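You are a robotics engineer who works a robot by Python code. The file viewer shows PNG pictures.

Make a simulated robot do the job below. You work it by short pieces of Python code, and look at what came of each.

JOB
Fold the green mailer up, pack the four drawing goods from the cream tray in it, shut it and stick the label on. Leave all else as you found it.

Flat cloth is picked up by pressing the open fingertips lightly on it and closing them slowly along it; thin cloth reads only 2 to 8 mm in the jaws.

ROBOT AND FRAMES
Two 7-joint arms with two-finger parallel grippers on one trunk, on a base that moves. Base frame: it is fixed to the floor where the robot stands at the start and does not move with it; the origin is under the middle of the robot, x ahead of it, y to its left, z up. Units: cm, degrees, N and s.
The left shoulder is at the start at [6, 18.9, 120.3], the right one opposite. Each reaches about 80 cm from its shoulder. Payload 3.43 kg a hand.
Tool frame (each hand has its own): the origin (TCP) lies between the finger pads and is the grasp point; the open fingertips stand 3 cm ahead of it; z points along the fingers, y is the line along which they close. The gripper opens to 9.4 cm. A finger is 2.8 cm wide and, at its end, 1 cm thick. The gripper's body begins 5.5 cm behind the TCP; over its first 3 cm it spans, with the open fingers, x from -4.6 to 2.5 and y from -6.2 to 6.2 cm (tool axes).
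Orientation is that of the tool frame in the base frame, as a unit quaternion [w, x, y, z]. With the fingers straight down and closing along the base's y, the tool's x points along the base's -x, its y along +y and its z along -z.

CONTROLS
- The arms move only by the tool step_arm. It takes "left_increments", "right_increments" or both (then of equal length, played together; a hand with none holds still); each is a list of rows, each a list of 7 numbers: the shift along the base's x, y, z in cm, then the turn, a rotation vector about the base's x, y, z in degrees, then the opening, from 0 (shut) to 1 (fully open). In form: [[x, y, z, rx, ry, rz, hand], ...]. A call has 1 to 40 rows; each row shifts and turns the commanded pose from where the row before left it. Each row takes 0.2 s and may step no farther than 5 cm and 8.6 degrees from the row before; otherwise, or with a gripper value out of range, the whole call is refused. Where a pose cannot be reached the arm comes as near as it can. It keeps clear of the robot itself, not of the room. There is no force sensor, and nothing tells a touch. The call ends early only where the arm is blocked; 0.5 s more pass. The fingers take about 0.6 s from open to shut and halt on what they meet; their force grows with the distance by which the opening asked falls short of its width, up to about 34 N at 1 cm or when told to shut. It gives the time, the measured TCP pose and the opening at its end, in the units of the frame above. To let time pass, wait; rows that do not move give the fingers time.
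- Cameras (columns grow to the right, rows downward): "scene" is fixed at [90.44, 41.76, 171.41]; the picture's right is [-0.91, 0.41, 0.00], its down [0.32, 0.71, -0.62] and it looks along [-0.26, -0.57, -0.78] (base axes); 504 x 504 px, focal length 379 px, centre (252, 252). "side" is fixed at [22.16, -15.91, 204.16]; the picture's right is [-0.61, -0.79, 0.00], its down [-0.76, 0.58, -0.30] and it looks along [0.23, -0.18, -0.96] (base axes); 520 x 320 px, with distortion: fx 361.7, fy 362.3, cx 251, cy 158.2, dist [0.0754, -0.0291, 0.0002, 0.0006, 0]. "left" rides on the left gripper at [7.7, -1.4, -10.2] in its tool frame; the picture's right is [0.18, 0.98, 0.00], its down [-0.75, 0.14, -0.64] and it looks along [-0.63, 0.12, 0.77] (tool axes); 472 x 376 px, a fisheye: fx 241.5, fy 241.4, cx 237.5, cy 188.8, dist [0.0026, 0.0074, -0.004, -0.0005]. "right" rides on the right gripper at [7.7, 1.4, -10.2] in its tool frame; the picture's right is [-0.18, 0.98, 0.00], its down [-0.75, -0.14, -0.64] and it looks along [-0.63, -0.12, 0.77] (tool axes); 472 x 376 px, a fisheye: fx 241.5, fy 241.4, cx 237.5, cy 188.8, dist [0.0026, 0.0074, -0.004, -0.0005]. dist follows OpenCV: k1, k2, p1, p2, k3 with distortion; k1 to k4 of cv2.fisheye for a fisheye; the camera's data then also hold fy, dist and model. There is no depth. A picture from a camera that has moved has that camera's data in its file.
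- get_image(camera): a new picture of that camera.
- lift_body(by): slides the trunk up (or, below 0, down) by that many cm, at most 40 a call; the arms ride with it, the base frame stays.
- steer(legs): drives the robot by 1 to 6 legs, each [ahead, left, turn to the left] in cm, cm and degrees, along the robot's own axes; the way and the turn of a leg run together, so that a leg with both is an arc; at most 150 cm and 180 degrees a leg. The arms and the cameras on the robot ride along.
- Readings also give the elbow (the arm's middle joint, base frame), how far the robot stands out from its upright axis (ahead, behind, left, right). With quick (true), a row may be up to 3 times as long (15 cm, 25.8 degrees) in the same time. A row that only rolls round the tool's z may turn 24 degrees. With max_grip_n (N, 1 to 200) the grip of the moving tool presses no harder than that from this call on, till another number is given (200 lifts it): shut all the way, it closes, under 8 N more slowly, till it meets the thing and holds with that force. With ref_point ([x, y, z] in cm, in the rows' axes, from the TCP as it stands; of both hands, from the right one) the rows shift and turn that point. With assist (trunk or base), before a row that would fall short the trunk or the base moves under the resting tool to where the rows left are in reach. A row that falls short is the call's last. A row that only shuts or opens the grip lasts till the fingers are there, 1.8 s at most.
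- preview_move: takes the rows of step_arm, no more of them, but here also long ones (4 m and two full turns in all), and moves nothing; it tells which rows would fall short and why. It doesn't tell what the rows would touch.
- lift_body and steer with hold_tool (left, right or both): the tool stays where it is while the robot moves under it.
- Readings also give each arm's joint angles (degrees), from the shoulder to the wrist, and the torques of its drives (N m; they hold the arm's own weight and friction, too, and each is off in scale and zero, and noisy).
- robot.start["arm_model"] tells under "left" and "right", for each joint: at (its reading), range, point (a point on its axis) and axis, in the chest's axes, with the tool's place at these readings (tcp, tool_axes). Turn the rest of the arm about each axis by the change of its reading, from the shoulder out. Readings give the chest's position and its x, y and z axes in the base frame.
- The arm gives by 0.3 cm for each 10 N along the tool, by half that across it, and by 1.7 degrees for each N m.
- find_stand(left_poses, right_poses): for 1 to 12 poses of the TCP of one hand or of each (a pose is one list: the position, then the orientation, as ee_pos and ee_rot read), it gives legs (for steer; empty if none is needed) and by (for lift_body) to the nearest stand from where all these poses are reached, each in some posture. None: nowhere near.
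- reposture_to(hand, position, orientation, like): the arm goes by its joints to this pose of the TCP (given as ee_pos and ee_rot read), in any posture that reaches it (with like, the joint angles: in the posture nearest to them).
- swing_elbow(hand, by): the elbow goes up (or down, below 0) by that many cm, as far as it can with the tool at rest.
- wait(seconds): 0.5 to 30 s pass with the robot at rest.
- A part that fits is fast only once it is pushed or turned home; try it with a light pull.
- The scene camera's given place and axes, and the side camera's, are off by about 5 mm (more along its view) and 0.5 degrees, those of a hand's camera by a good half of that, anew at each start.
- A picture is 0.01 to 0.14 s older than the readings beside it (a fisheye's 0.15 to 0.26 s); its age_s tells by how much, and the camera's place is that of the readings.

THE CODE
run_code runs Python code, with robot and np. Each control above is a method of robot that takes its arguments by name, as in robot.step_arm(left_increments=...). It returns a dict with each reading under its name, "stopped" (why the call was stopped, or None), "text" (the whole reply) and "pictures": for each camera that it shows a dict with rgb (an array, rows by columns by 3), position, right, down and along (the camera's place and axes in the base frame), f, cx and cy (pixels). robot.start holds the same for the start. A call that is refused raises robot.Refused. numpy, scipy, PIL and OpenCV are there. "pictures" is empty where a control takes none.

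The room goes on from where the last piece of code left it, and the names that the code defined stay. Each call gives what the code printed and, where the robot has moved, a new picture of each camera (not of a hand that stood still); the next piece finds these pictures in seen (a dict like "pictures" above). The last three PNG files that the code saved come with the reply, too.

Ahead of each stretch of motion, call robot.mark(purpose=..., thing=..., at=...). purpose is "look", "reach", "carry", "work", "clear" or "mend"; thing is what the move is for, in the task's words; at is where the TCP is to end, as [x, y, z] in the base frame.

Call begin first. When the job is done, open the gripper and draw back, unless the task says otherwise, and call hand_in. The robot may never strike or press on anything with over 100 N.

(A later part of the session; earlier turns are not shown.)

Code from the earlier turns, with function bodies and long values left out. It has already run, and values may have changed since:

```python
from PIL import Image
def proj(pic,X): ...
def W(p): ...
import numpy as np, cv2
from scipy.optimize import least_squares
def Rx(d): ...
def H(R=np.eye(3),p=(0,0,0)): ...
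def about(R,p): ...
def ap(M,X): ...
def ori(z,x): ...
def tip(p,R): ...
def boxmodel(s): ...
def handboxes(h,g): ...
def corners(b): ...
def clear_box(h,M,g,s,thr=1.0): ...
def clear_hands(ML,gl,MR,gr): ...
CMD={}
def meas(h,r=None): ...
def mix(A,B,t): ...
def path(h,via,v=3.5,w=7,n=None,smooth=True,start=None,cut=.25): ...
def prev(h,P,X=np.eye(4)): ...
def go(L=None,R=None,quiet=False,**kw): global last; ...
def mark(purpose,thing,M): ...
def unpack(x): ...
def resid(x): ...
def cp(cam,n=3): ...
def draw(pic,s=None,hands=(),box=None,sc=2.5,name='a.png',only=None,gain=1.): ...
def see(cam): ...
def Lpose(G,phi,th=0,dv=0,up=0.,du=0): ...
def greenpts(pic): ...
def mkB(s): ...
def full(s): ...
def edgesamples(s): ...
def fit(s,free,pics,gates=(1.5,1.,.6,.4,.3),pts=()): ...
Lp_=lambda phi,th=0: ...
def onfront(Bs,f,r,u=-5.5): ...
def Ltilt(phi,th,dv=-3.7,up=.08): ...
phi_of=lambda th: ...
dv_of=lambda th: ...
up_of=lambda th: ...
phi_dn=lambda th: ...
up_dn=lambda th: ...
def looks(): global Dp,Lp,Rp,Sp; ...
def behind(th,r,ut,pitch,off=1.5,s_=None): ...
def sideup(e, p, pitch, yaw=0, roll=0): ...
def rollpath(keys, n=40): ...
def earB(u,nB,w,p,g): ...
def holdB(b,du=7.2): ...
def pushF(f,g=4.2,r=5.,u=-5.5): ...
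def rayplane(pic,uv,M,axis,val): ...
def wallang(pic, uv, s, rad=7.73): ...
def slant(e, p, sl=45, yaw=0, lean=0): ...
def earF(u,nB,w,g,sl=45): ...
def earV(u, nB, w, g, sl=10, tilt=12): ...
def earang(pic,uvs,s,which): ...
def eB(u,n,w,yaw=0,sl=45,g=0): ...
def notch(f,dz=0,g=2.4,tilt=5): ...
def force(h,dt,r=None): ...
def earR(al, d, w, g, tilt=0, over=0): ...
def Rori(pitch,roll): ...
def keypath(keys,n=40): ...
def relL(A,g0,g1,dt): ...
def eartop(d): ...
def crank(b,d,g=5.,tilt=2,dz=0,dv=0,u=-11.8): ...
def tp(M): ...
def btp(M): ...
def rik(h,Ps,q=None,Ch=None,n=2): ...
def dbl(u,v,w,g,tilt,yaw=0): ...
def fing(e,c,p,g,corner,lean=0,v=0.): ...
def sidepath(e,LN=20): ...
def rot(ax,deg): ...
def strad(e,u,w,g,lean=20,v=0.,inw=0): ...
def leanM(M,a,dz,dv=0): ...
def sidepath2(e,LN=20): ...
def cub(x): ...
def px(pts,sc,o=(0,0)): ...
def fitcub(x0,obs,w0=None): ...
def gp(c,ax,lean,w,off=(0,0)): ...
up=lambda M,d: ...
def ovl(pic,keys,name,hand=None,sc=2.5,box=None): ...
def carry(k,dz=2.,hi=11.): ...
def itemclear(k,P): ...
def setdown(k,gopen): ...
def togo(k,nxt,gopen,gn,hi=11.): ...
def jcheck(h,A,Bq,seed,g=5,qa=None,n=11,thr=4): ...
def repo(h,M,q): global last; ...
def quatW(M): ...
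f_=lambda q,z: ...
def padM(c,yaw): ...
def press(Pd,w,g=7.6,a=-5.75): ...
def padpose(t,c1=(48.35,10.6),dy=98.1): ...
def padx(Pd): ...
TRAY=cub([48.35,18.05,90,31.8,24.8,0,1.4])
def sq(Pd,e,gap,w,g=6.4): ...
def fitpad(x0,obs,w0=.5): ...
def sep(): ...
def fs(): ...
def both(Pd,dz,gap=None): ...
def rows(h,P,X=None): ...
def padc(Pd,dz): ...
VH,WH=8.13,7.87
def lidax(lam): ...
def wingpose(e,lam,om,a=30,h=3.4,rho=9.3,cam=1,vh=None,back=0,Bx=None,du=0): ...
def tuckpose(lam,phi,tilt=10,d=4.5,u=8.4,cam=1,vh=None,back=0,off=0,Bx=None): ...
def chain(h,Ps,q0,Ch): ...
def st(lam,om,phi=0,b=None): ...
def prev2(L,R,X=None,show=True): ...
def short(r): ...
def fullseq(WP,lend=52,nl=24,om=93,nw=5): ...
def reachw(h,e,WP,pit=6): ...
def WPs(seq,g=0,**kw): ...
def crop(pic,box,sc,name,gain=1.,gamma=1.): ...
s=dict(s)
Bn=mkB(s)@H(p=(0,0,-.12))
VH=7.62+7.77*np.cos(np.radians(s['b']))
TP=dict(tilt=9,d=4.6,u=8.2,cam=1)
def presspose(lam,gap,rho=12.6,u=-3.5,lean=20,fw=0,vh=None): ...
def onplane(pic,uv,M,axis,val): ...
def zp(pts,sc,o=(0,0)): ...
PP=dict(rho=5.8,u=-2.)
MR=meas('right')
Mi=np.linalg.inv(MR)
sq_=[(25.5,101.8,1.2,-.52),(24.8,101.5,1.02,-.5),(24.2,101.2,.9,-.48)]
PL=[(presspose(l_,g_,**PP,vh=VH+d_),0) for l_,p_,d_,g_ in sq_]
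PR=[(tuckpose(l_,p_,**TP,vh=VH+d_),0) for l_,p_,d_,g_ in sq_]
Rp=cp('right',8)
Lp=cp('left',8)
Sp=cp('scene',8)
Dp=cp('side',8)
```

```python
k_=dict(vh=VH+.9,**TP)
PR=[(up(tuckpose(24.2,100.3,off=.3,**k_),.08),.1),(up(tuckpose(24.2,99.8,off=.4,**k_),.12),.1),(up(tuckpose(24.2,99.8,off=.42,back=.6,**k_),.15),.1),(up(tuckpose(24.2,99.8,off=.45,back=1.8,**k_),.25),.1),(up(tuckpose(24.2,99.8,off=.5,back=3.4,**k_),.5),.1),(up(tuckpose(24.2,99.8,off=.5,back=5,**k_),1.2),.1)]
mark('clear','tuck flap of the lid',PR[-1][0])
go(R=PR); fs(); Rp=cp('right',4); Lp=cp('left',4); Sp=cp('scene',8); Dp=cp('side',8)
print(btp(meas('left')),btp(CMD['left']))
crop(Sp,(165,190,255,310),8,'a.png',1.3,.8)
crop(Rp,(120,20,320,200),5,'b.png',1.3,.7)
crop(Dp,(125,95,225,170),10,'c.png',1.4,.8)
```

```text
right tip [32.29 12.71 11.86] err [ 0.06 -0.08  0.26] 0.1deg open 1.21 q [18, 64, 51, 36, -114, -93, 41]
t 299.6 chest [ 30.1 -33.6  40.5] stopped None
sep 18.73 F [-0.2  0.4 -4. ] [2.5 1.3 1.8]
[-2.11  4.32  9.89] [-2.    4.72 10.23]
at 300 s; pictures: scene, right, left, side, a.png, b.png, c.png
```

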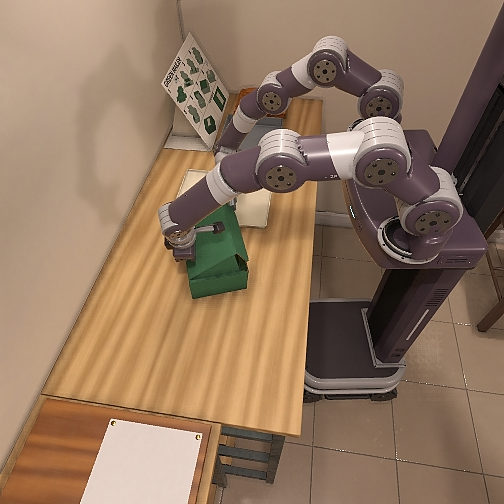

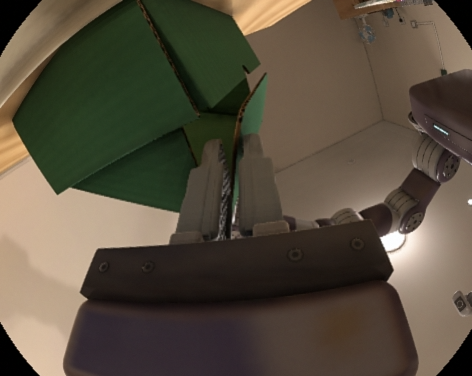

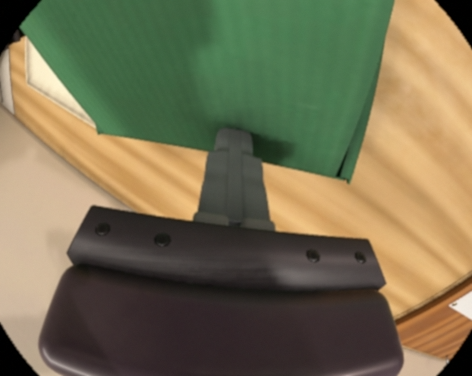

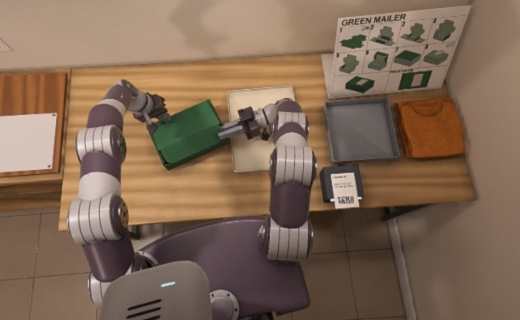

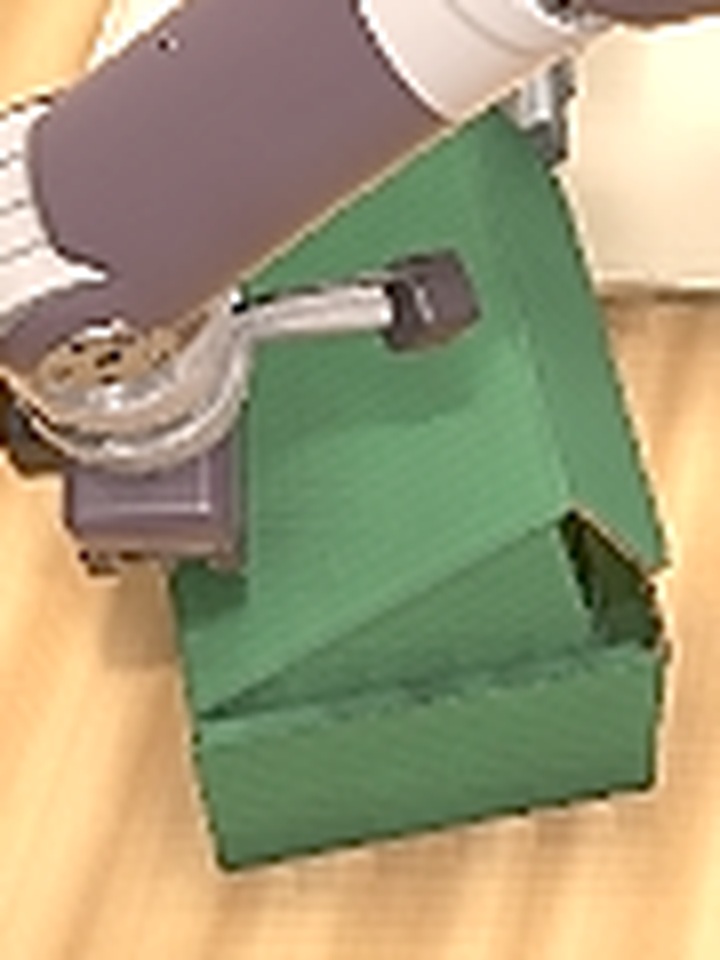

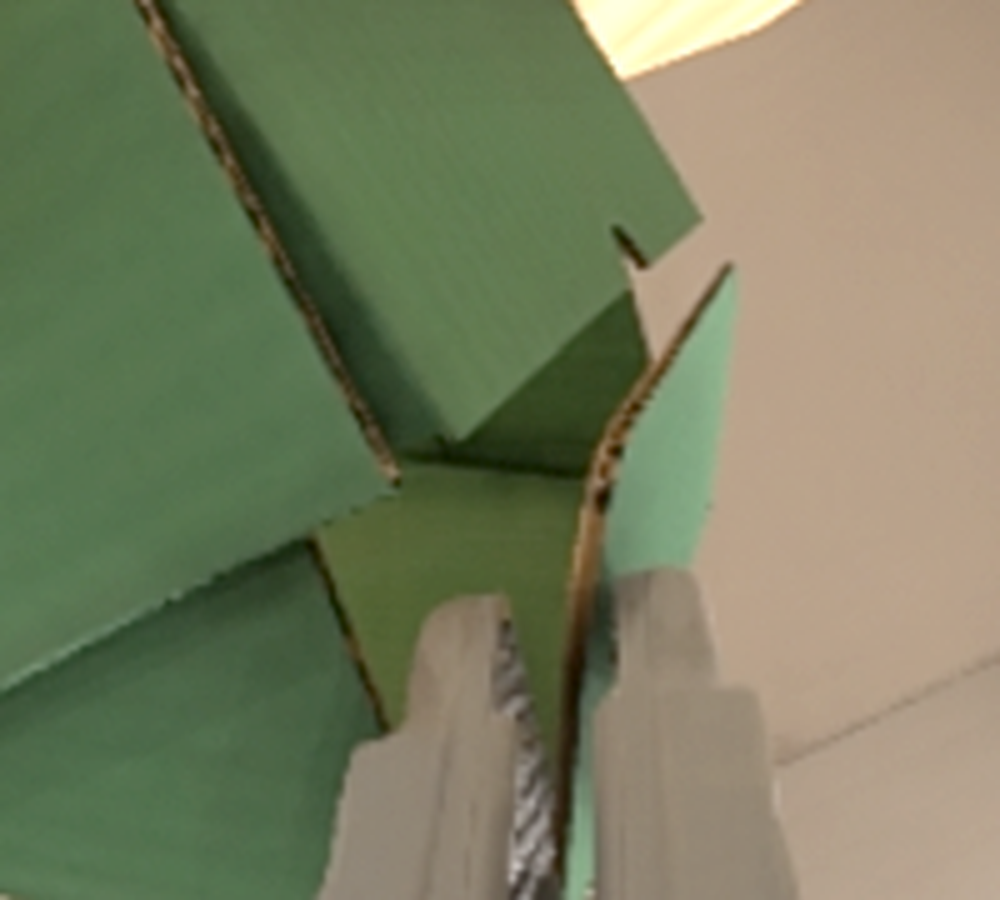

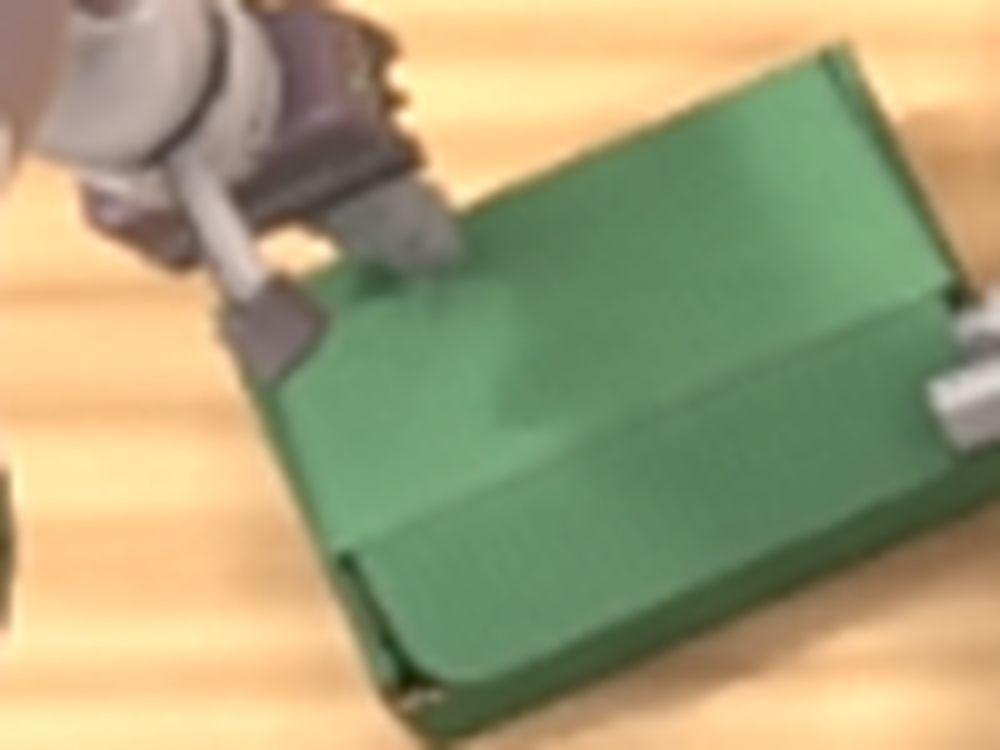

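```python
Rp=cp('right',8); Lp=cp('left',8)
bm=boxmodel(full(s)); print({n:ap(np.linalg.inv(Bn),bm[n][1]).round(1).tolist() for n in ('oL','oR','rL','rR')})
def pfit(s,free,pts,prior={}):
    s=dict(s); s.pop('B',None); x0=np.array([s.get(k,0.) for k in free]); sg=np.array([prior.get(k,20.) for k in free])
    def f(x):
        bm=boxmodel(full({**s,**dict(zip(free,x))})); o=[]
        for p,n,j,uv in pts:
            X=W(bm[n][1][j]); d=np.linalg.norm(X-p['position']); o.append((proj(p,X)[0]-uv)/np.hypot(.7,.25*p['f']/d))
        return np.concatenate(o+[(x-x0)/sg])
    r=least_squares(f,x0,loss='soft_l1'); s.update(zip(free,map(float,r.x))); print({k:round(s[k],2) for k in free},'lam',round(180-s['b']-s['l'],1),r.fun[:2*len(pts)].round(1).tolist()); return s
zS=lambda x,y:zp([(x,y)],8,(165,190))[0]; zD=lambda x,y:zp([(x,y)],10,(125,95))[0]; zR=lambda x,y:zp([(x,y)],5,(120,20))[0]
pts=[(Sp,'back',0,zS(222,868)),(Sp,'front',3,zS(652,788)),(Sp,'front',0,zS(664,645)),(Sp,'lid',0,zS(200,718)),(Sp,'lid',3,zS(568,514)),(Sp,'tuck',5,zS(664,555)),
     (Dp,'lid',1,zD(820,52)),(Dp,'lid',2,zD(955,280)),(Dp,'lid',3,zD(335,550)),(Dp,'front',3,zD(432,746)),(Dp,'front',0,zD(402,705)),
     (Rp,'front',0,zR(703,218)),(Rp,'front',1,zR(455,442)),(Rp,'tuck',5,zR(732,265)),(Rp,'tuck',4,zR(612,440))]
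S1=dict(s); S1.update(u=s['u']+2.5,v=s['v']-1.5,yaw=s['yaw']+10,l=180-33-90,b=90,t=95,f=87.5,wL=91,wR=91,pitch=0)
S2=pfit(S1,['u','v','yaw','l','t','b','f'],pts,dict(b=2,f=2))
draw(Sp,full(S2),sc=8,box=(165,190,265,310),name='a.png',gain=1.5,only=['lid','tuck','front','rL','wL','back','oL'])
draw(Dp,full(S2),sc=9,box=(125,90,245,180),name='b.png',gain=1.5,only=['lid','tuck','front','rL','rR','back'])
draw(Rp,full(S2),sc=3.5,box=(0,0,320,260),name='c.png',gain=1.5,only=['lid','tuck','wR','front','rR','oR'])
```

```text
{'oL': [[-11.8, -7.6, 0.1], [-11.8, -7.6, 7.9], [-11.8, 7.6, 7.9], [-11.8, 7.6, 0.1]], 'oR': [[11.8, -7.6, 0.1], [11.8, -7.6, 7.9], [11.8, 7.6, 7.9], [11.8, 7.6, 0.1]], 'rL': [[-11.8, -7.2, 7.9], [-11.2, -7.2, 7.9], [-11.2, 7.3, 7.9], [-11.8, 7.3, 7.9]], 'rR': [[11.8, -7.3, 7.9], [11.2, -7.3, 7.9], [11.2, 7.3, 7.9], [11.8, 7.3, 7.9]]}
{'u': 21.31, 'v': 16.29, 'yaw': 20.88, 'l': 59.15, 't': 90.7, 'b': 90.51, 'f': 85.95} lam 30.3 [0.3, -0.4, -0.0, -0.7, 0.0, 0.7, -0.7, 0.0, -0.0, -0.7, -0.2, -0.6, -0.4, 0.7, -0.5, -0.1, -0.2, 0.0, 1.0, 0.8, -0.4, 0.1, -0.9, -0.8, -0.8, -1.1, -0.3, -0.3, 0.3, -0.4]
at 300 s; pictures: a.png, b.png, c.png
```

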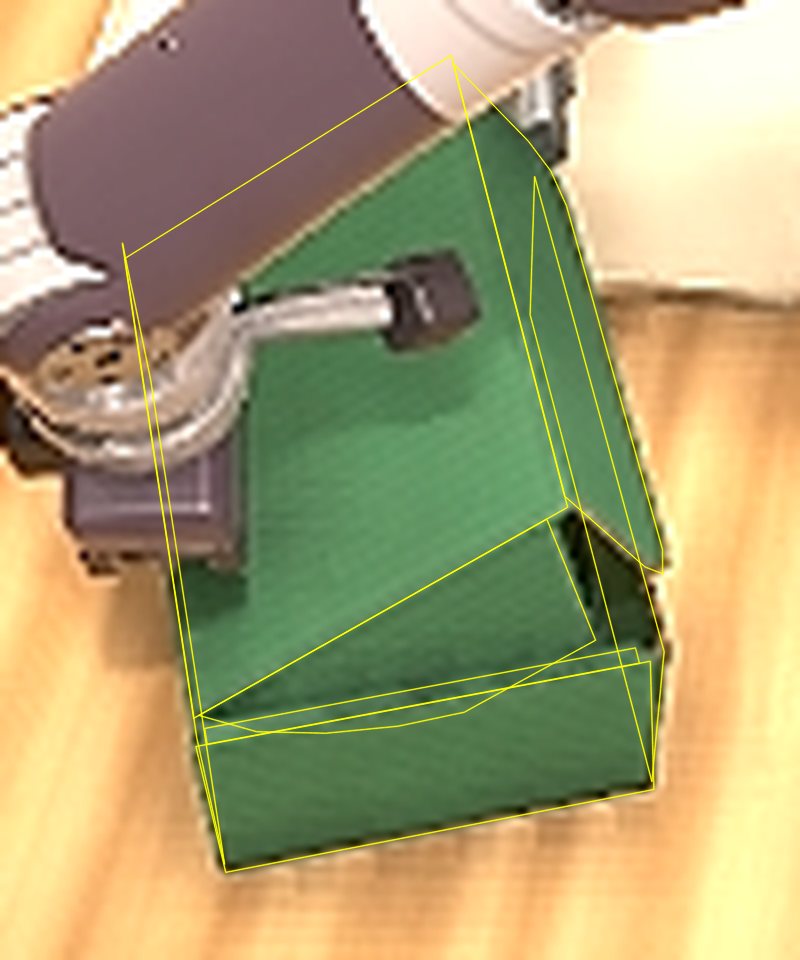

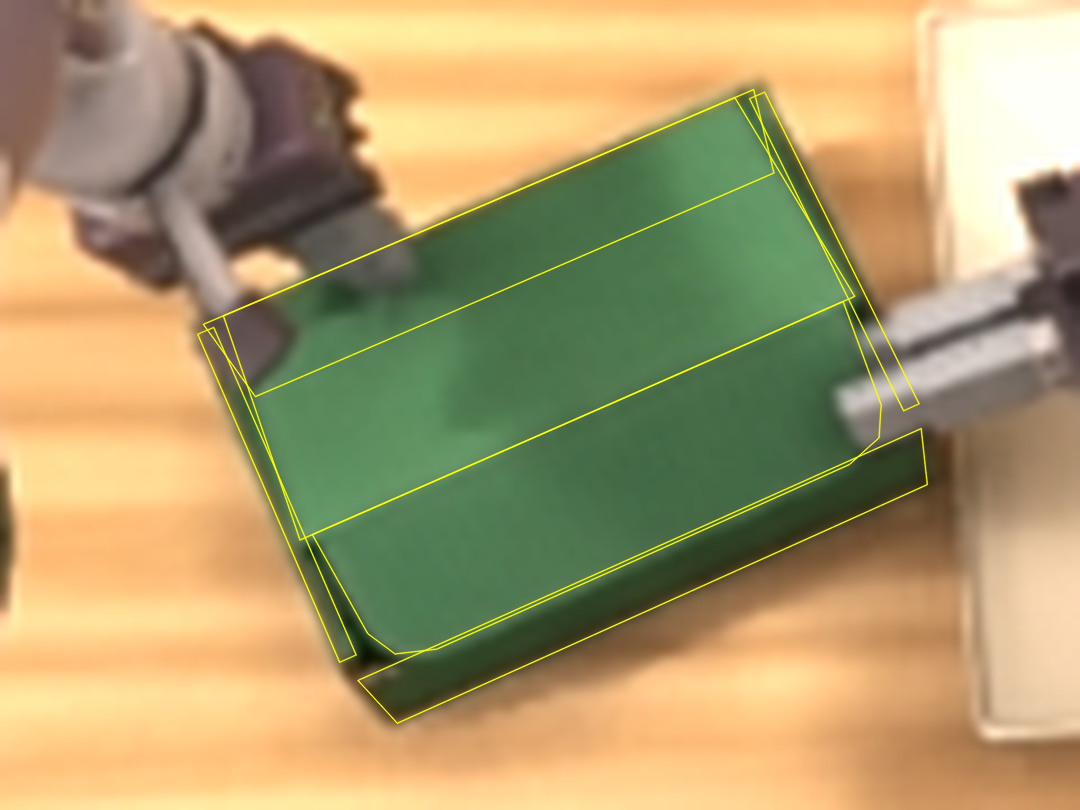

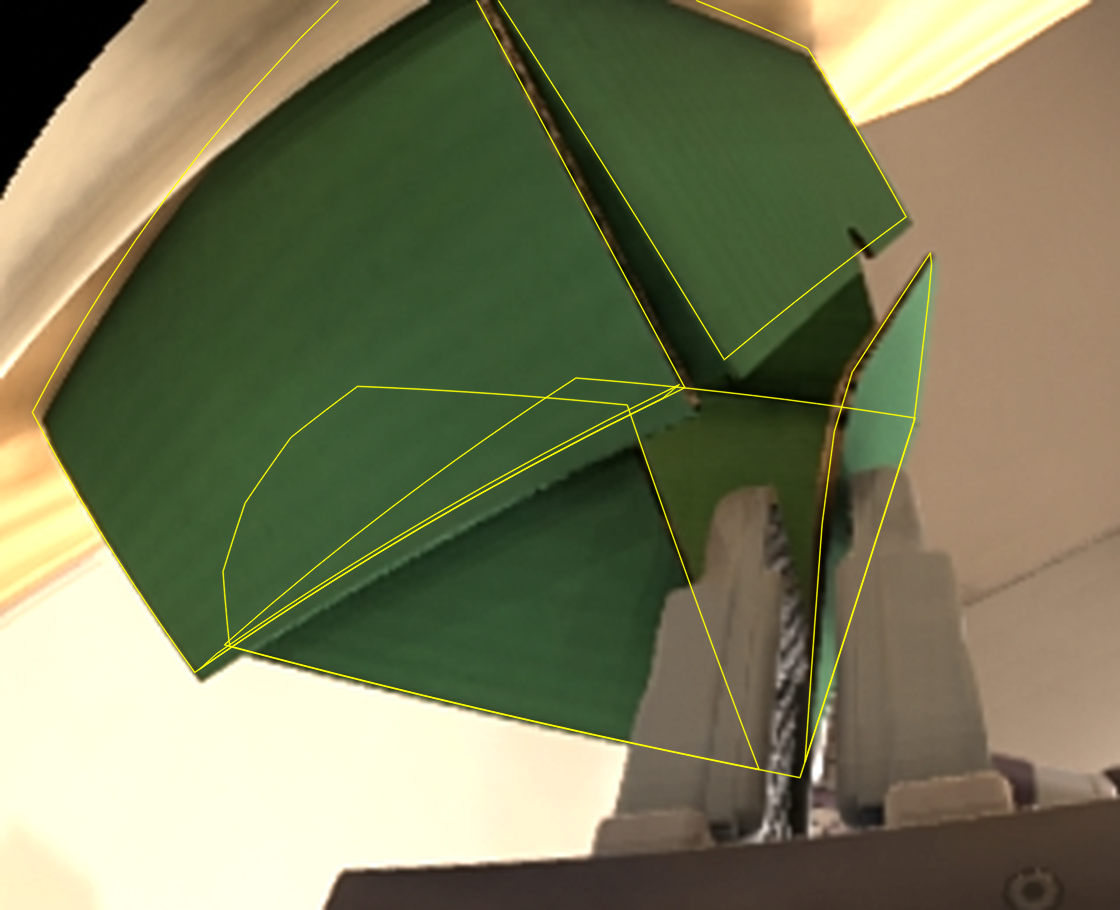

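```python
s=dict(S2); Bn=mkB(s)@H(p=(0,0,-.12)); VH=7.62+7.77*np.cos(np.radians(s['b'])); print(VH)
Bi=np.linalg.inv(Bn)
print('L',btp(meas('left')),'R',btp(meas('right')),(Bi@meas('right'))[:3,:3].round(2))
print(sorted(clear_box('left',meas('left'),0,full(s),2),key=lambda c:c[2]), sorted(clear_box('right',meas('right'),1.2,full(s),2),key=lambda c:c[2]))
print(TRAY if not callable(TRAY) else 'fn')
im=np.array(Image.fromarray(Dp['rgb']).crop((215,75,315,185)).resize((800,880),Image.LANCZOS))
try:
    uv=(proj(Dp,W(np.array(TRAY)))+.5-(215,75))*8-.5; cv2.polylines(im,[uv.astype(np.int32)],True,(255,0,0),1)
except Exception as e: print(e)
im0=np.array(Image.fromarray(robot.start['pictures']['side']['rgb']).crop((215,75,315,185)).resize((800,880),Image.LANCZOS))
Image.fromarray(np.hstack([im0,im])).save('a.png')
```

```text
7.550587950552427
L [-4.23  6.01  9.89] R [ 8.99 -7.25 11.86] [[ 0.11 -0.17 -0.98]
 [-0.27 -0.95  0.13]
 [-0.96  0.25 -0.15]]
[('f+', 'lid', 0.1), ('f-', 'lid', 0.3), ('f+', 'back', 1.6), ('f-', 'back', 2.0)] [('f-', 'tuck', 0.1), ('f+', 'tuck', 0.2), ('f-', 'wR', 0.5), ('F-', 'wR', 1.5), ('F-', 'tuck', 1.7), ('F+', 'tuck', 1.9)]
[[60.75  2.15  0.  ]
 [35.95  2.15  0.  ]
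 [60.75 33.95  0.  ]
 [35.95 33.95  0.  ]
 [60.75  2.15  1.4 ]
 [35.95  2.15  1.4 ]
 [60.75 33.95  1.4 ]
 [35.95 33.95  1.4 ]]
at 300 s; pictures: a.png
```

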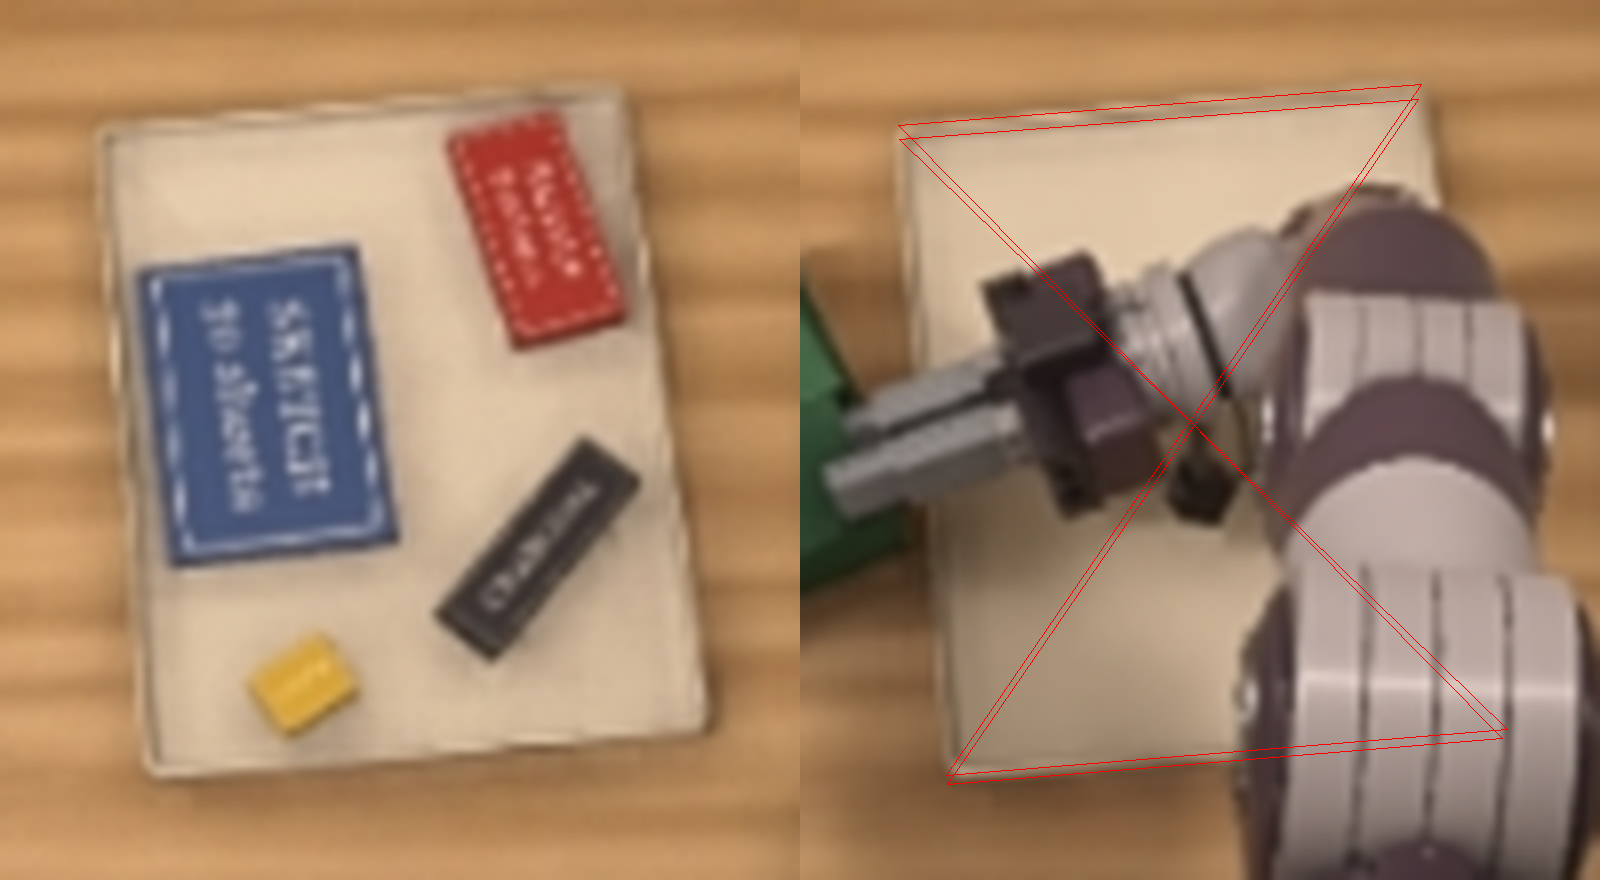

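```python
PP=dict(rho=5.2,u=-.3); LAM=30.3
M0=CMD['left']
PL=path('left',[(up(mix(M0,presspose(LAM,0,**PP),.15),1.0),0),(presspose(LAM,.9,**PP),0),(presspose(LAM,.05,**PP),0)],n=7)
r_,n_=lidax(LAM); cre=np.array([0,VH,WH])+14.91*r_
def unroll(M,a): return Bn@about(Rx(-a),cre)@Bi@M
MR0=CMD['right']
print(btp(unroll(MR0,28)),btp(MR0))
PR=[(MR0,.1)]*7+[(unroll(MR0,a),g) for a,g in ((2,.1),(7,.1),(13,.14),(19,.19),(24,.24),(27,.28))]
PL=PL+[PL[-1]]*6
print([sorted(clear_box('left',M,0,full(s),2),key=lambda c:c[2])[:1] for M,g in PL[:7]])
r=prev2(PL,PR); assert 'every row' in r['text']
mark('mend','tuck flap of the lid',PR[-1][0])
go(L=PL,R=PR); fs(); Rp=cp('right',4); Lp=cp('left',4); Sp=cp('scene',8); Dp=cp('side',8)
print(btp(meas('left')),btp(CMD['left']))
S1=st(LAM,91,65)
draw(Sp,S1,sc=8,box=(165,190,265,310),name='a.png',gain=1.5,only=['lid','tuck','front','rL','wL','back','oL'])
draw(Rp,S1,sc=3.5,box=(0,0,320,260),name='c.png',gain=1.5,only=['lid','tuck','wR','front','rR','oR'])
```

```text
[ 8.96 -8.72 12.92] [ 8.96 -7.16 11.61]
[[('f+', 'lid', 0.8)], [('f+', 'lid', 1.2)], [('f+', 'lid', 1.2)], [('f+', 'lid', 1.2)], [('f+', 'lid', 1.1)], [('f+', 'lid', 0.7)], [('f+', 'lid', 0.2)]]
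every row is in reach
left tip [19.35 20.38 10.57] err [ 0.01 -0.19 -0.35] 0.3deg open 0.0 q [-10, 58, 7, 79, -145, -33, 173]
right tip [32.73 11.21 13.03] err [-0.04 -0.18  0.17] 0.5deg open 2.62 q [18, 60, 48, 43, -119, -92, 66]
t 303.2 chest [ 30.2 -33.7  40.5] stopped None
sep 16.23 F [ 0.5  0.2 -6.4] [-0.5  0.3  0.4]
[-0.37  4.53 10.57] [-0.3   4.71 10.92]
at 303 s; pictures: scene, right, left, side, a.png, c.png
```

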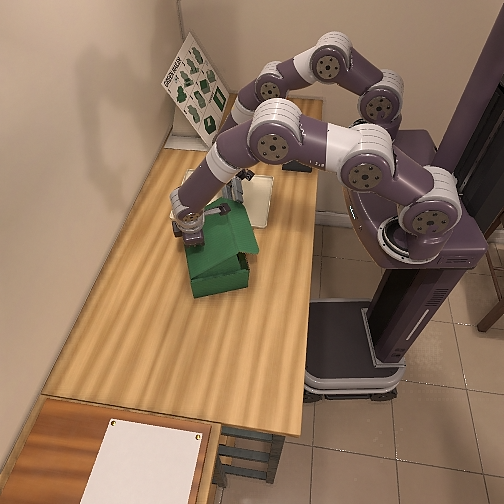

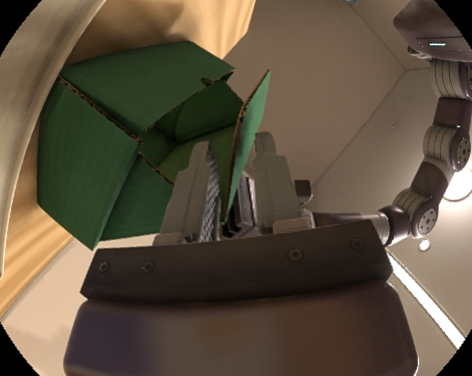

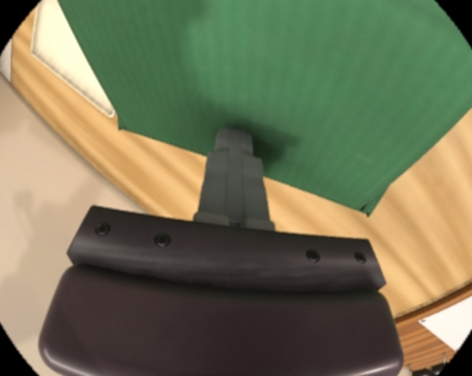

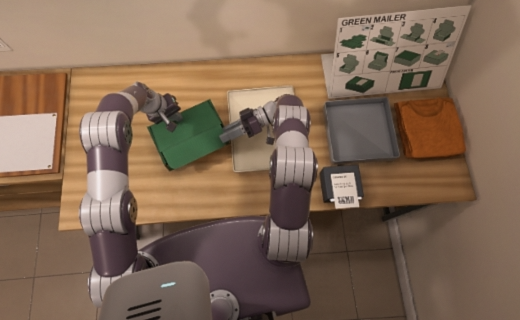

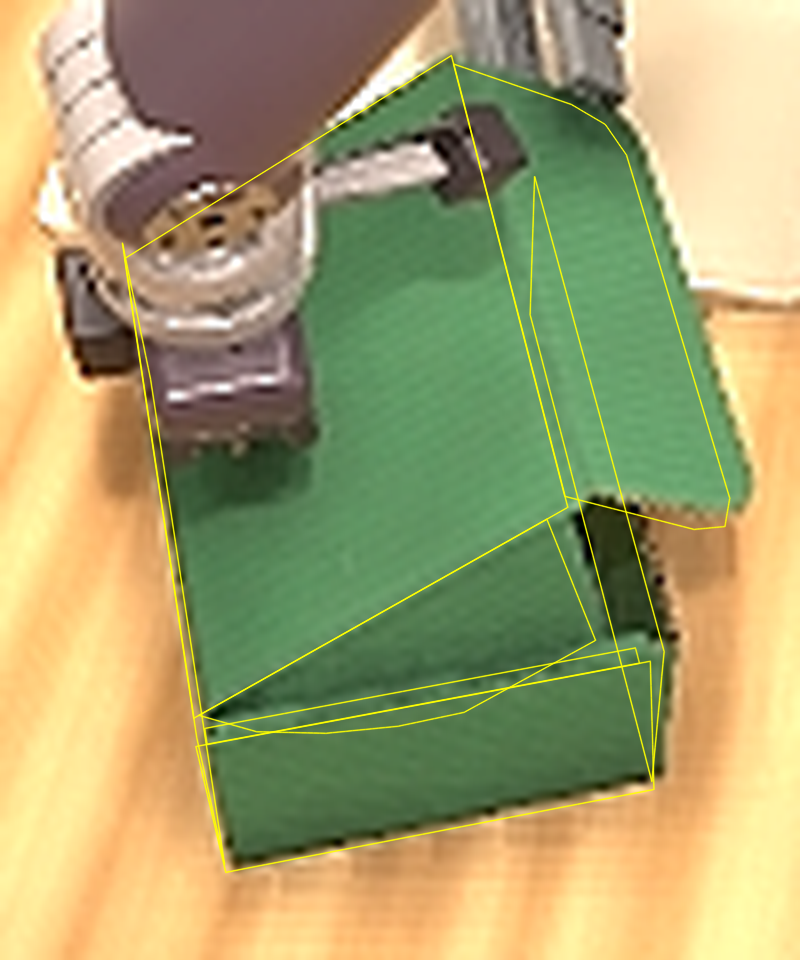

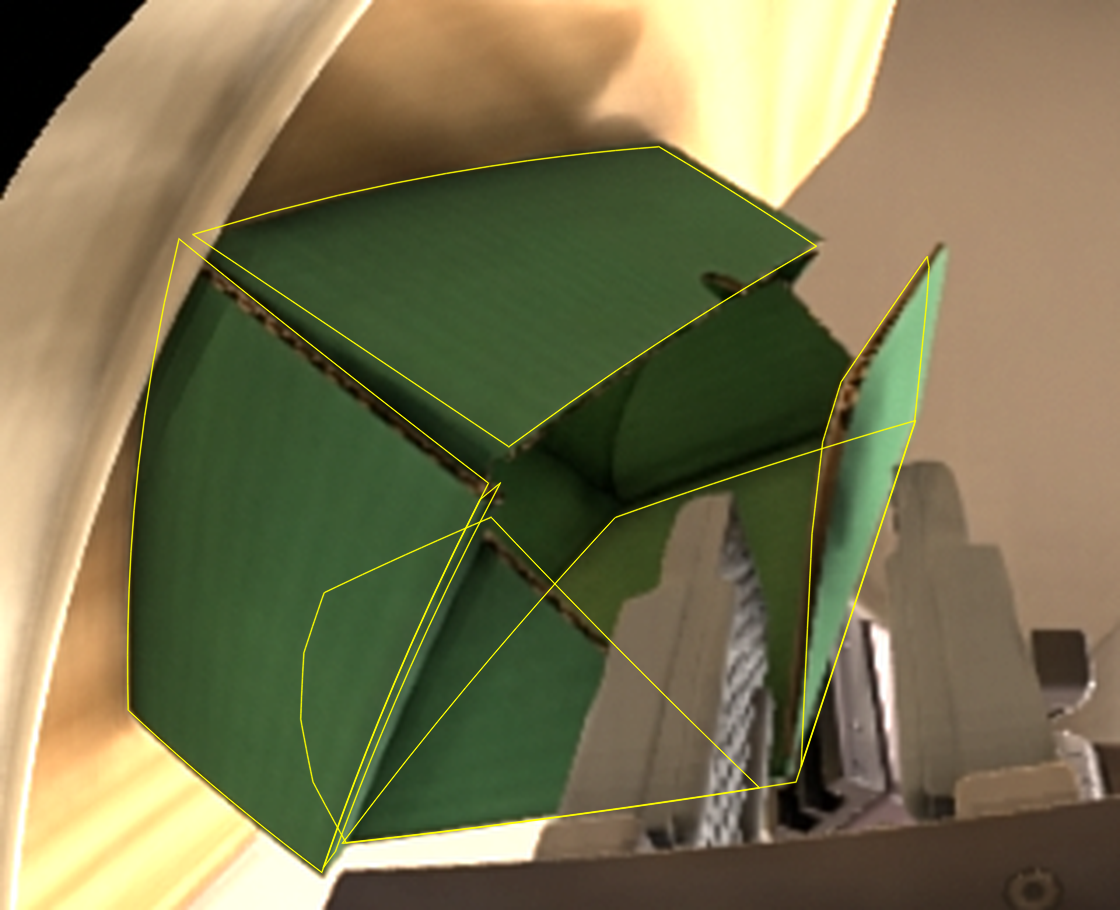

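```python
zR=lambda x,y:zp([(x,y)],3.5)[0]
pts=[(Sp,'back',0,zS(234,864)),(Sp,'front',3,zS(661,777)),(Sp,'front',0,zS(674,640)),(Sp,'lid',0,zS(205,712)),(Sp,'lid',3,zS(578,508)),(Sp,'tuck',5,zS(748,480)),
     (Rp,'front',0,zR(822,240)),(Rp,'front',1,zR(510,458)),(Rp,'tuck',5,zR(938,247)),(Rp,'tuck',4,zR(850,385)),(Rp,'oR',3,zR(130,710)),(Rp,'oR',2,zR(322,872)),(Rp,'lid',2,zR(800,778))]
S1=dict(s); S1['t']=64
S2=pfit(S1,['u','v','yaw','l','t','b','f'],pts,dict(b=2,f=2))
draw(Sp,full(S2),sc=8,box=(165,190,265,310),name='a.png',gain=1.5,only=['lid','tuck','front','rL','wL','back','oL'])
draw(Dp,full(S2),sc=9,box=(125,90,245,180),name='b.png',gain=1.5,only=['lid','tuck','front','rL','rR','back'])
draw(Rp,full(S2),sc=3.5,box=(0,0,320,260),name='c.png',gain=1.5,only=['lid','tuck','wR','front','rR','oR'])
print(sorted(clear_box('left',meas('left'),0,full(S2),2),key=lambda c:c[2]))
```

```text
{'u': 21.46, 'v': 16.15, 'yaw': 21.82, 'l': 59.48, 't': 62.24, 'b': 90.71, 'f': 85.89} lam 29.8 [0.1, -0.1, -0.0, -0.3, -0.0, 0.5, 0.1, 0.5, 0.3, -0.5, -0.4, 0.7, -0.2, -0.0, -0.5, -0.4, 0.2, 0.2, 0.3, -0.4, -0.1, -0.0, 0.0, -0.0, -0.6, 0.4]
[('f+', 'lid', 0.0), ('f-', 'lid', 0.3)]
at 303 s; pictures: a.png, b.png, c.png
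```

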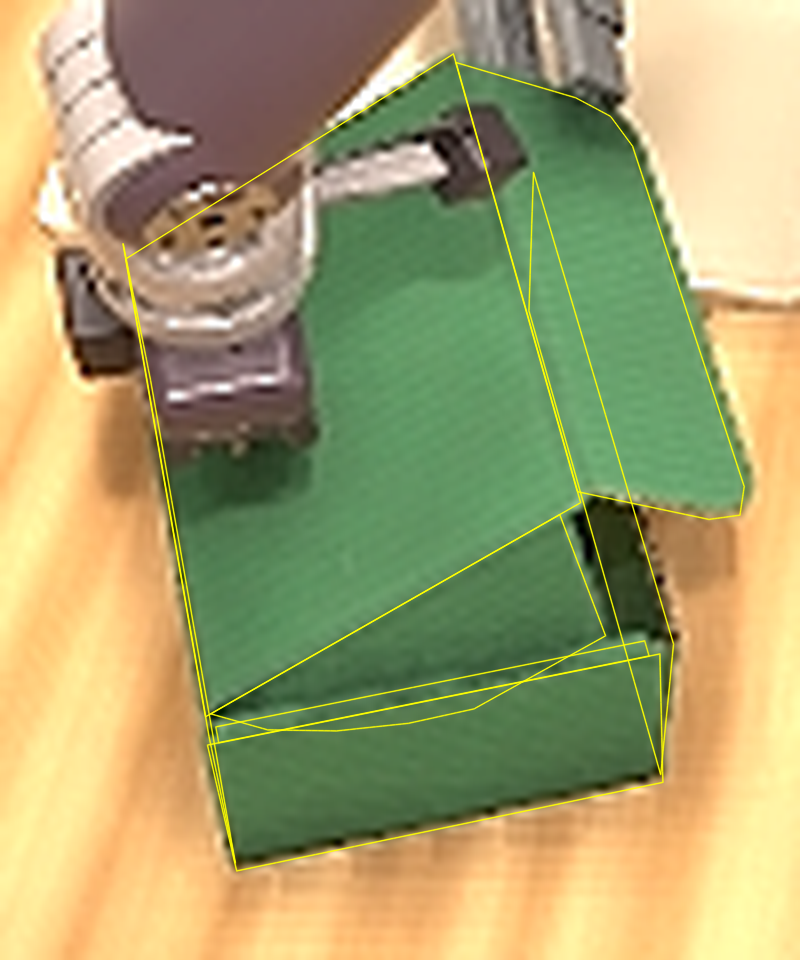

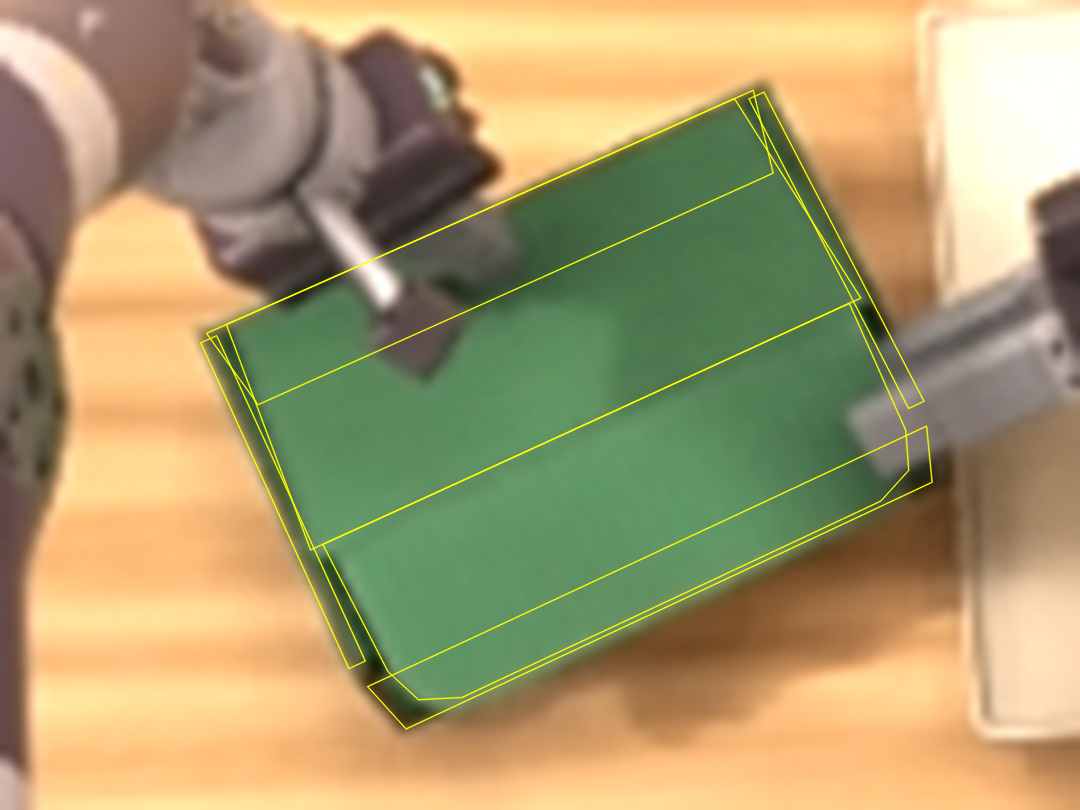

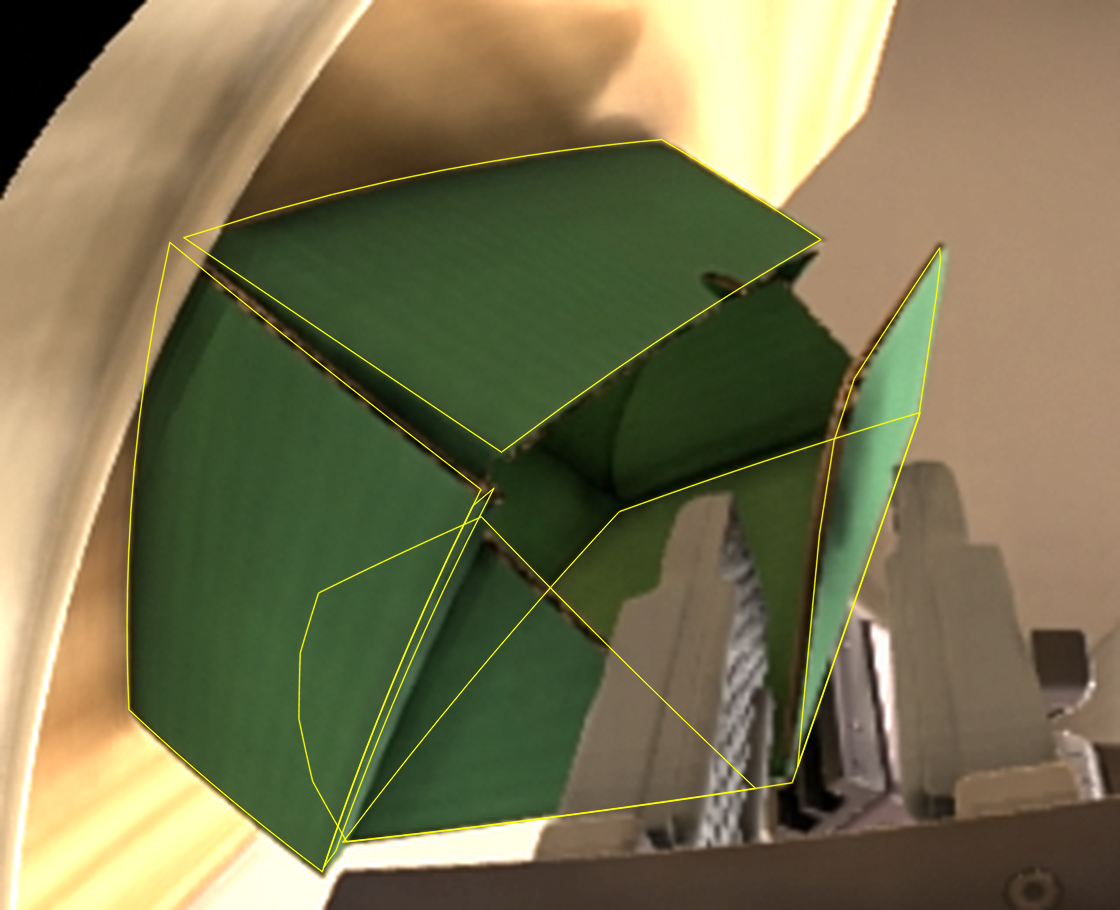

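```python
s=dict(S2); Bn=mkB(s)@H(p=(0,0,-.12)); Bi=np.linalg.inv(Bn); VH=7.62+7.77*np.cos(np.radians(s['b'])); LAM=29.8
az,pt=np.radians(50),np.radians(27)
zP=np.array([-np.cos(pt)*np.cos(az),np.cos(pt)*np.sin(az),-np.sin(pt)]); x0=np.array([0,0,-1.]); x0-=zP*(x0@zP); x0/=np.linalg.norm(x0)
nE=np.array([0,np.cos(np.radians(14)),-np.sin(np.radians(14))])
best=min(np.arange(-40,40),key=lambda a:abs((rot(zP,a)[:3,:3]@x0)@nE-.15)); RP=ori(zP,rot(zP,best)[:3,:3]@x0); print(best,RP.round(2))
def pushpose(lam,phi,gap=0,d=5.0,u=-.6):
    r_,n_=lidax(lam); c,s_=np.cos(np.radians(phi)),np.sin(np.radians(phi)); t_=c*r_+s_*n_; o_=s_*r_-c*n_
    cs=np.array([[a,b,0] for a in (-1.4,1.4) for b in (-1,1)])@RP.T; c0=cs[np.argmax(cs@nE)]
    return Bn@tip(np.array([u,VH,WH])+14.91*r_+d*t_+(.15+gap)*o_-c0,RP)
MR0=CMD['right']; M1=MR0@H(p=(0,0,-2.4)); Me=pushpose(LAM,62,.7)
def shb(M,d): return H(p=Bn[:3,:3]@np.array(d,float))@M
PR=path('right',[(M1,.28),(shb(mix(M1,Me,.25),(2.6,-2.6,2.4)),.1),(shb(mix(M1,Me,.7),(0,-1.6,1.5)),0),(Me,0)],n=12)
for M,g in PR: print(btp(M),round(g,2),sorted(clear_box('right',M,g*9.4,full(s),2),key=lambda c:c[2])[:2],clear_hands(meas('left'),0,M,g*9.4))
PQ=[(LAM,62),(LAM+.3,75),(LAM+.5,90),(LAM+.5,100),(LAM+.3,107),(27,107),(24,106)]
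for l_,p_ in PQ:
    M=pushpose(l_,p_); print(l_,p_,btp(M),sorted(clear_box('right',M,0,st(l_,91,p_),1.5),key=lambda c:c[2])[:4],clear_hands(meas('left'),0,M,0))
r=prev('right',PR+[(pushpose(l_,p_),0) for l_,p_ in PQ])
```

```text
-25 [[ 0.59 -0.57 -0.57]
 [-0.04 -0.73  0.68]
 [-0.81 -0.38 -0.45]]
[10.27 -8.82 13.22] 0.28 [('f-', 'tuck', 0.8), ('f+', 'tuck', 1.0)] 13.7
[ 10.73 -10.06  14.25] 0.21 [('f-', 'tuck', 0.9)] 14.0
[ 10.22 -11.06  14.98] 0.15 [('f-', 'tuck', 1.1)] 13.6
[  9.11 -11.6   15.31] 0.1 [('f-', 'tuck', 1.5)] 12.9
[  7.64 -11.83  15.39] 0.07 [('f-', 'tuck', 1.9)] 11.9
[  5.94 -11.87  15.31] 0.05 [('f-', 'tuck', 1.9)] 10.9
[  4.21 -11.81  15.17] 0.03 [('f-', 'tuck', 1.9)] 9.8
[  2.59 -11.7   15.01] 0.01 [('f-', 'tuck', 1.8)] 9.0
[  1.11 -11.51  14.8 ] 0.0 [('f-', 'tuck', 1.6), ('f+', 'tuck', 2.0)] 8.5
[ -0.19 -11.24  14.52] 0.0 [('f-', 'tuck', 1.3), ('f+', 'tuck', 1.6)] 8.2
[ -1.4  -10.92  14.23] 0.0 [('f-', 'tuck', 1.0), ('f+', 'tuck', 1.1)] 7.9
[ -1.99 -10.77  14.09] 0.0 [('f+', 'tuck', 0.9), ('f-', 'tuck', 0.9)] 7.8
29.8 62 [ -1.99 -10.39  13.5 ] [('f-', 'tuck', 0.1), ('f+', 'tuck', 0.2)] 8.1
30.1 75 [-1.99 -9.69 12.68] [('f-', 'tuck', 0.1), ('f+', 'tuck', 0.4)] 7.9
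30.3 90 [-1.99 -8.67 11.91] [('f-', 'tuck', 0.2), ('f+', 'tuck', 0.6)] 7.3
30.3 100 [-1.99 -7.89 11.51] [('f-', 'tuck', 0.2), ('f+', 'tuck', 0.7)] 6.8
30.1 107 [-1.99 -7.32 11.27] [('f-', 'tuck', 0.2), ('f+', 'tuck', 0.8)] 6.5
27 107 [-1.99 -7.45 10.49] [('f-', 'tuck', 0.2), ('f+', 'tuck', 0.8), ('f+', 'front', 1.2)] 7.0
24 106 [-1.99 -7.61  9.76] [('f-', 'tuck', 0.2), ('f+', 'front', 0.5), ('f+', 'tuck', 0.8), ('f-', 'front', 0.9)] 7.5
right 19 every row is in reach
at 303 s; pictures: scene, side
```

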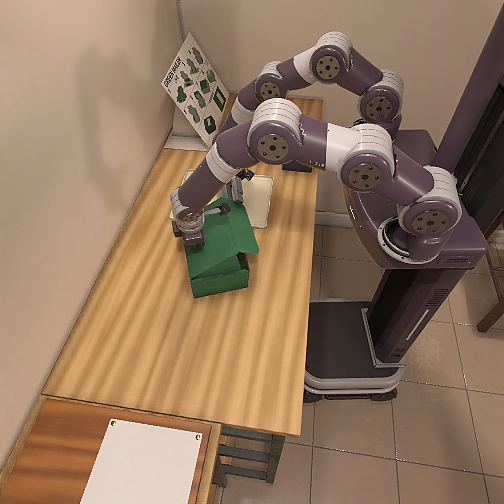

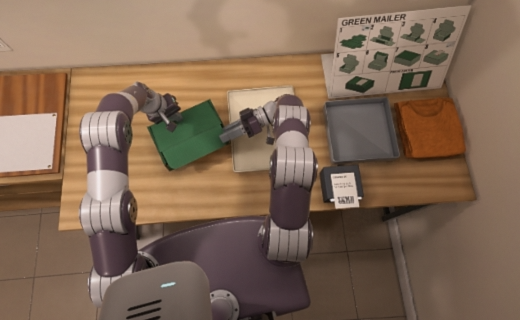

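```python
M1=MR0@H(p=(0,0,-3.0))
P0=[(MR0@H(p=(0,0,-.8)),.28),(MR0@H(p=(0,0,-2.3)),.28)]
PR=P0+path('right',[(shb(M1,(.3,-.6,.5)),.22),(shb(mix(M1,Me,.25),(2.4,-2.6,2.4)),.05),(shb(mix(M1,Me,.7),(0,-1.6,1.5)),0),(Me,0)],n=11,start=P0[-1][0])
for M,g in PR[:7]: print(btp(M),round(g,2),sorted(clear_box('right',M,g*9.4,full(s),2),key=lambda c:c[2])[:2])
PR+=[(pushpose(l_,p_,g_),0) for l_,p_,g_ in [(LAM,62,.1),(LAM+.1,68,0),(LAM+.3,75,0),(LAM+.5,82,0),(LAM+.6,87,0)]]
r=prev('right',PR); assert 'every row' in r['text']
mark('mend','tuck flap of the lid',pushpose(24,106))
go(R=PR); Rp=cp('right',4); Lp=cp('left',4); Sp=cp('scene',8); Dp=cp('side',8)
print(btp(meas('left')),btp(meas('right')),btp(CMD['right']))
S1=st(LAM+.6,91,86)
draw(Sp,S1,sc=8,box=(165,190,265,310),name='a.png',gain=1.5,only=['lid','tuck','front','rL','wL','back','oL'])
draw(Rp,S1,sc=2.5,name='c.png',gain=1.5,only=['lid','tuck','wR','front','rR','oR'])
```

```text
Traceback (most recent call last):
  File "code204", line 3, in <module>
    PR=P0+path('right',[(shb(M1,(.3,-.6,.5)),.22),(shb(mix(M1,Me,.25),(2.4,-2.6,2.4)),.05),(shb(mix(M1,Me,.7),(0,-1.6,1.5)),0),(Me,0)],n=11,start=P0[-1][0])
          ~~~~^^^^^^^^^^^^^^^^^^^^^^^^^^^^^^^^^^^^^^^^^^^^^^^^^^^^^^^^^^^^^^^^^^^^^^^^^^^^^^^^^^^^^^^^^^^^^^^^^^^^^^^^^^^^^^^^^^^^^^^^^^^^^^^^^^^^^^^^^^^^^^
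ValueError: The truth value of an array with more than one element is ambiguous. Use a.any() or a.all()
at 303 s; pictures: none, as the robot has not moved
```

```python
PR=P0+path('right',[(shb(M1,(.3,-.6,.5)),.22),(shb(mix(M1,Me,.25),(2.4,-2.6,2.4)),.05),(shb(mix(M1,Me,.7),(0,-1.6,1.5)),0),(Me,0)],n=11,start=P0[-1])
cl=[sorted(clear_box('right',M,g*9.4,full(s),2),key=lambda c:c[2])[:1] for M,g in PR]; print(cl, [btp(M).tolist() for M,g in PR[:5]])
assert min(c[0][2] for c in cl[1:] if c)>.45
PR+=[(pushpose(l_,p_,g_),0) for l_,p_,g_ in [(LAM,62,.1),(LAM+.1,68,0),(LAM+.3,75,0),(LAM+.5,82,0),(LAM+.6,87,0)]]
r=prev('right',PR); assert 'every row' in r['text']
mark('mend','tuck flap of the lid',pushpose(24,106))
go(R=PR); Rp=cp('right',4); Lp=cp('left',4); Sp=cp('scene',8); Dp=cp('side',8)
print(btp(meas('left')),btp(meas('right')),btp(CMD['right']))
S1=st(LAM+.6,91,86)
draw(Sp,S1,sc=8,box=(165,190,265,310),name='a.png',gain=1.5,only=['lid','tuck','front','rL','wL','back','oL'])
draw(Rp,S1,sc=2.5,name='c.png',gain=1.5,only=['lid','tuck','wR','front','rR','oR'])
```

```text
[[('f+', 'tuck', 0.7)], [('f-', 'tuck', 1.2)], [('f-', 'tuck', 1.6)], [('f-', 'tuck', 1.7)], [('f-', 'tuck', 1.8)], [('f-', 'tuck', 2.0)], [], [], [('f-', 'tuck', 1.9)], [('f-', 'tuck', 1.7)], [('f-', 'tuck', 1.4)], [('f-', 'tuck', 1.0)], [('f+', 'tuck', 0.9)]] [[9.51, -8.69, 13.01], [10.98, -8.79, 13.3], [11.66, -9.65, 14.06], [11.19, -10.78, 14.89], [10.17, -11.47, 15.34]]
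right 18 every row is in reach
right tip [22.77  7.02 12.08] err [-0.14 -0.16  0.  ] 0.4deg open 0.01 q [-8, 16, 84, 80, -45, -63, -25]
t 307.2 chest [ 30.2 -33.8  40.6] stopped None
[-0.39  4.7  10.56] [-2.18 -8.97 12.08] [-1.99 -8.88 12.08]
at 307 s; pictures: scene, right, side, a.png, c.png
```

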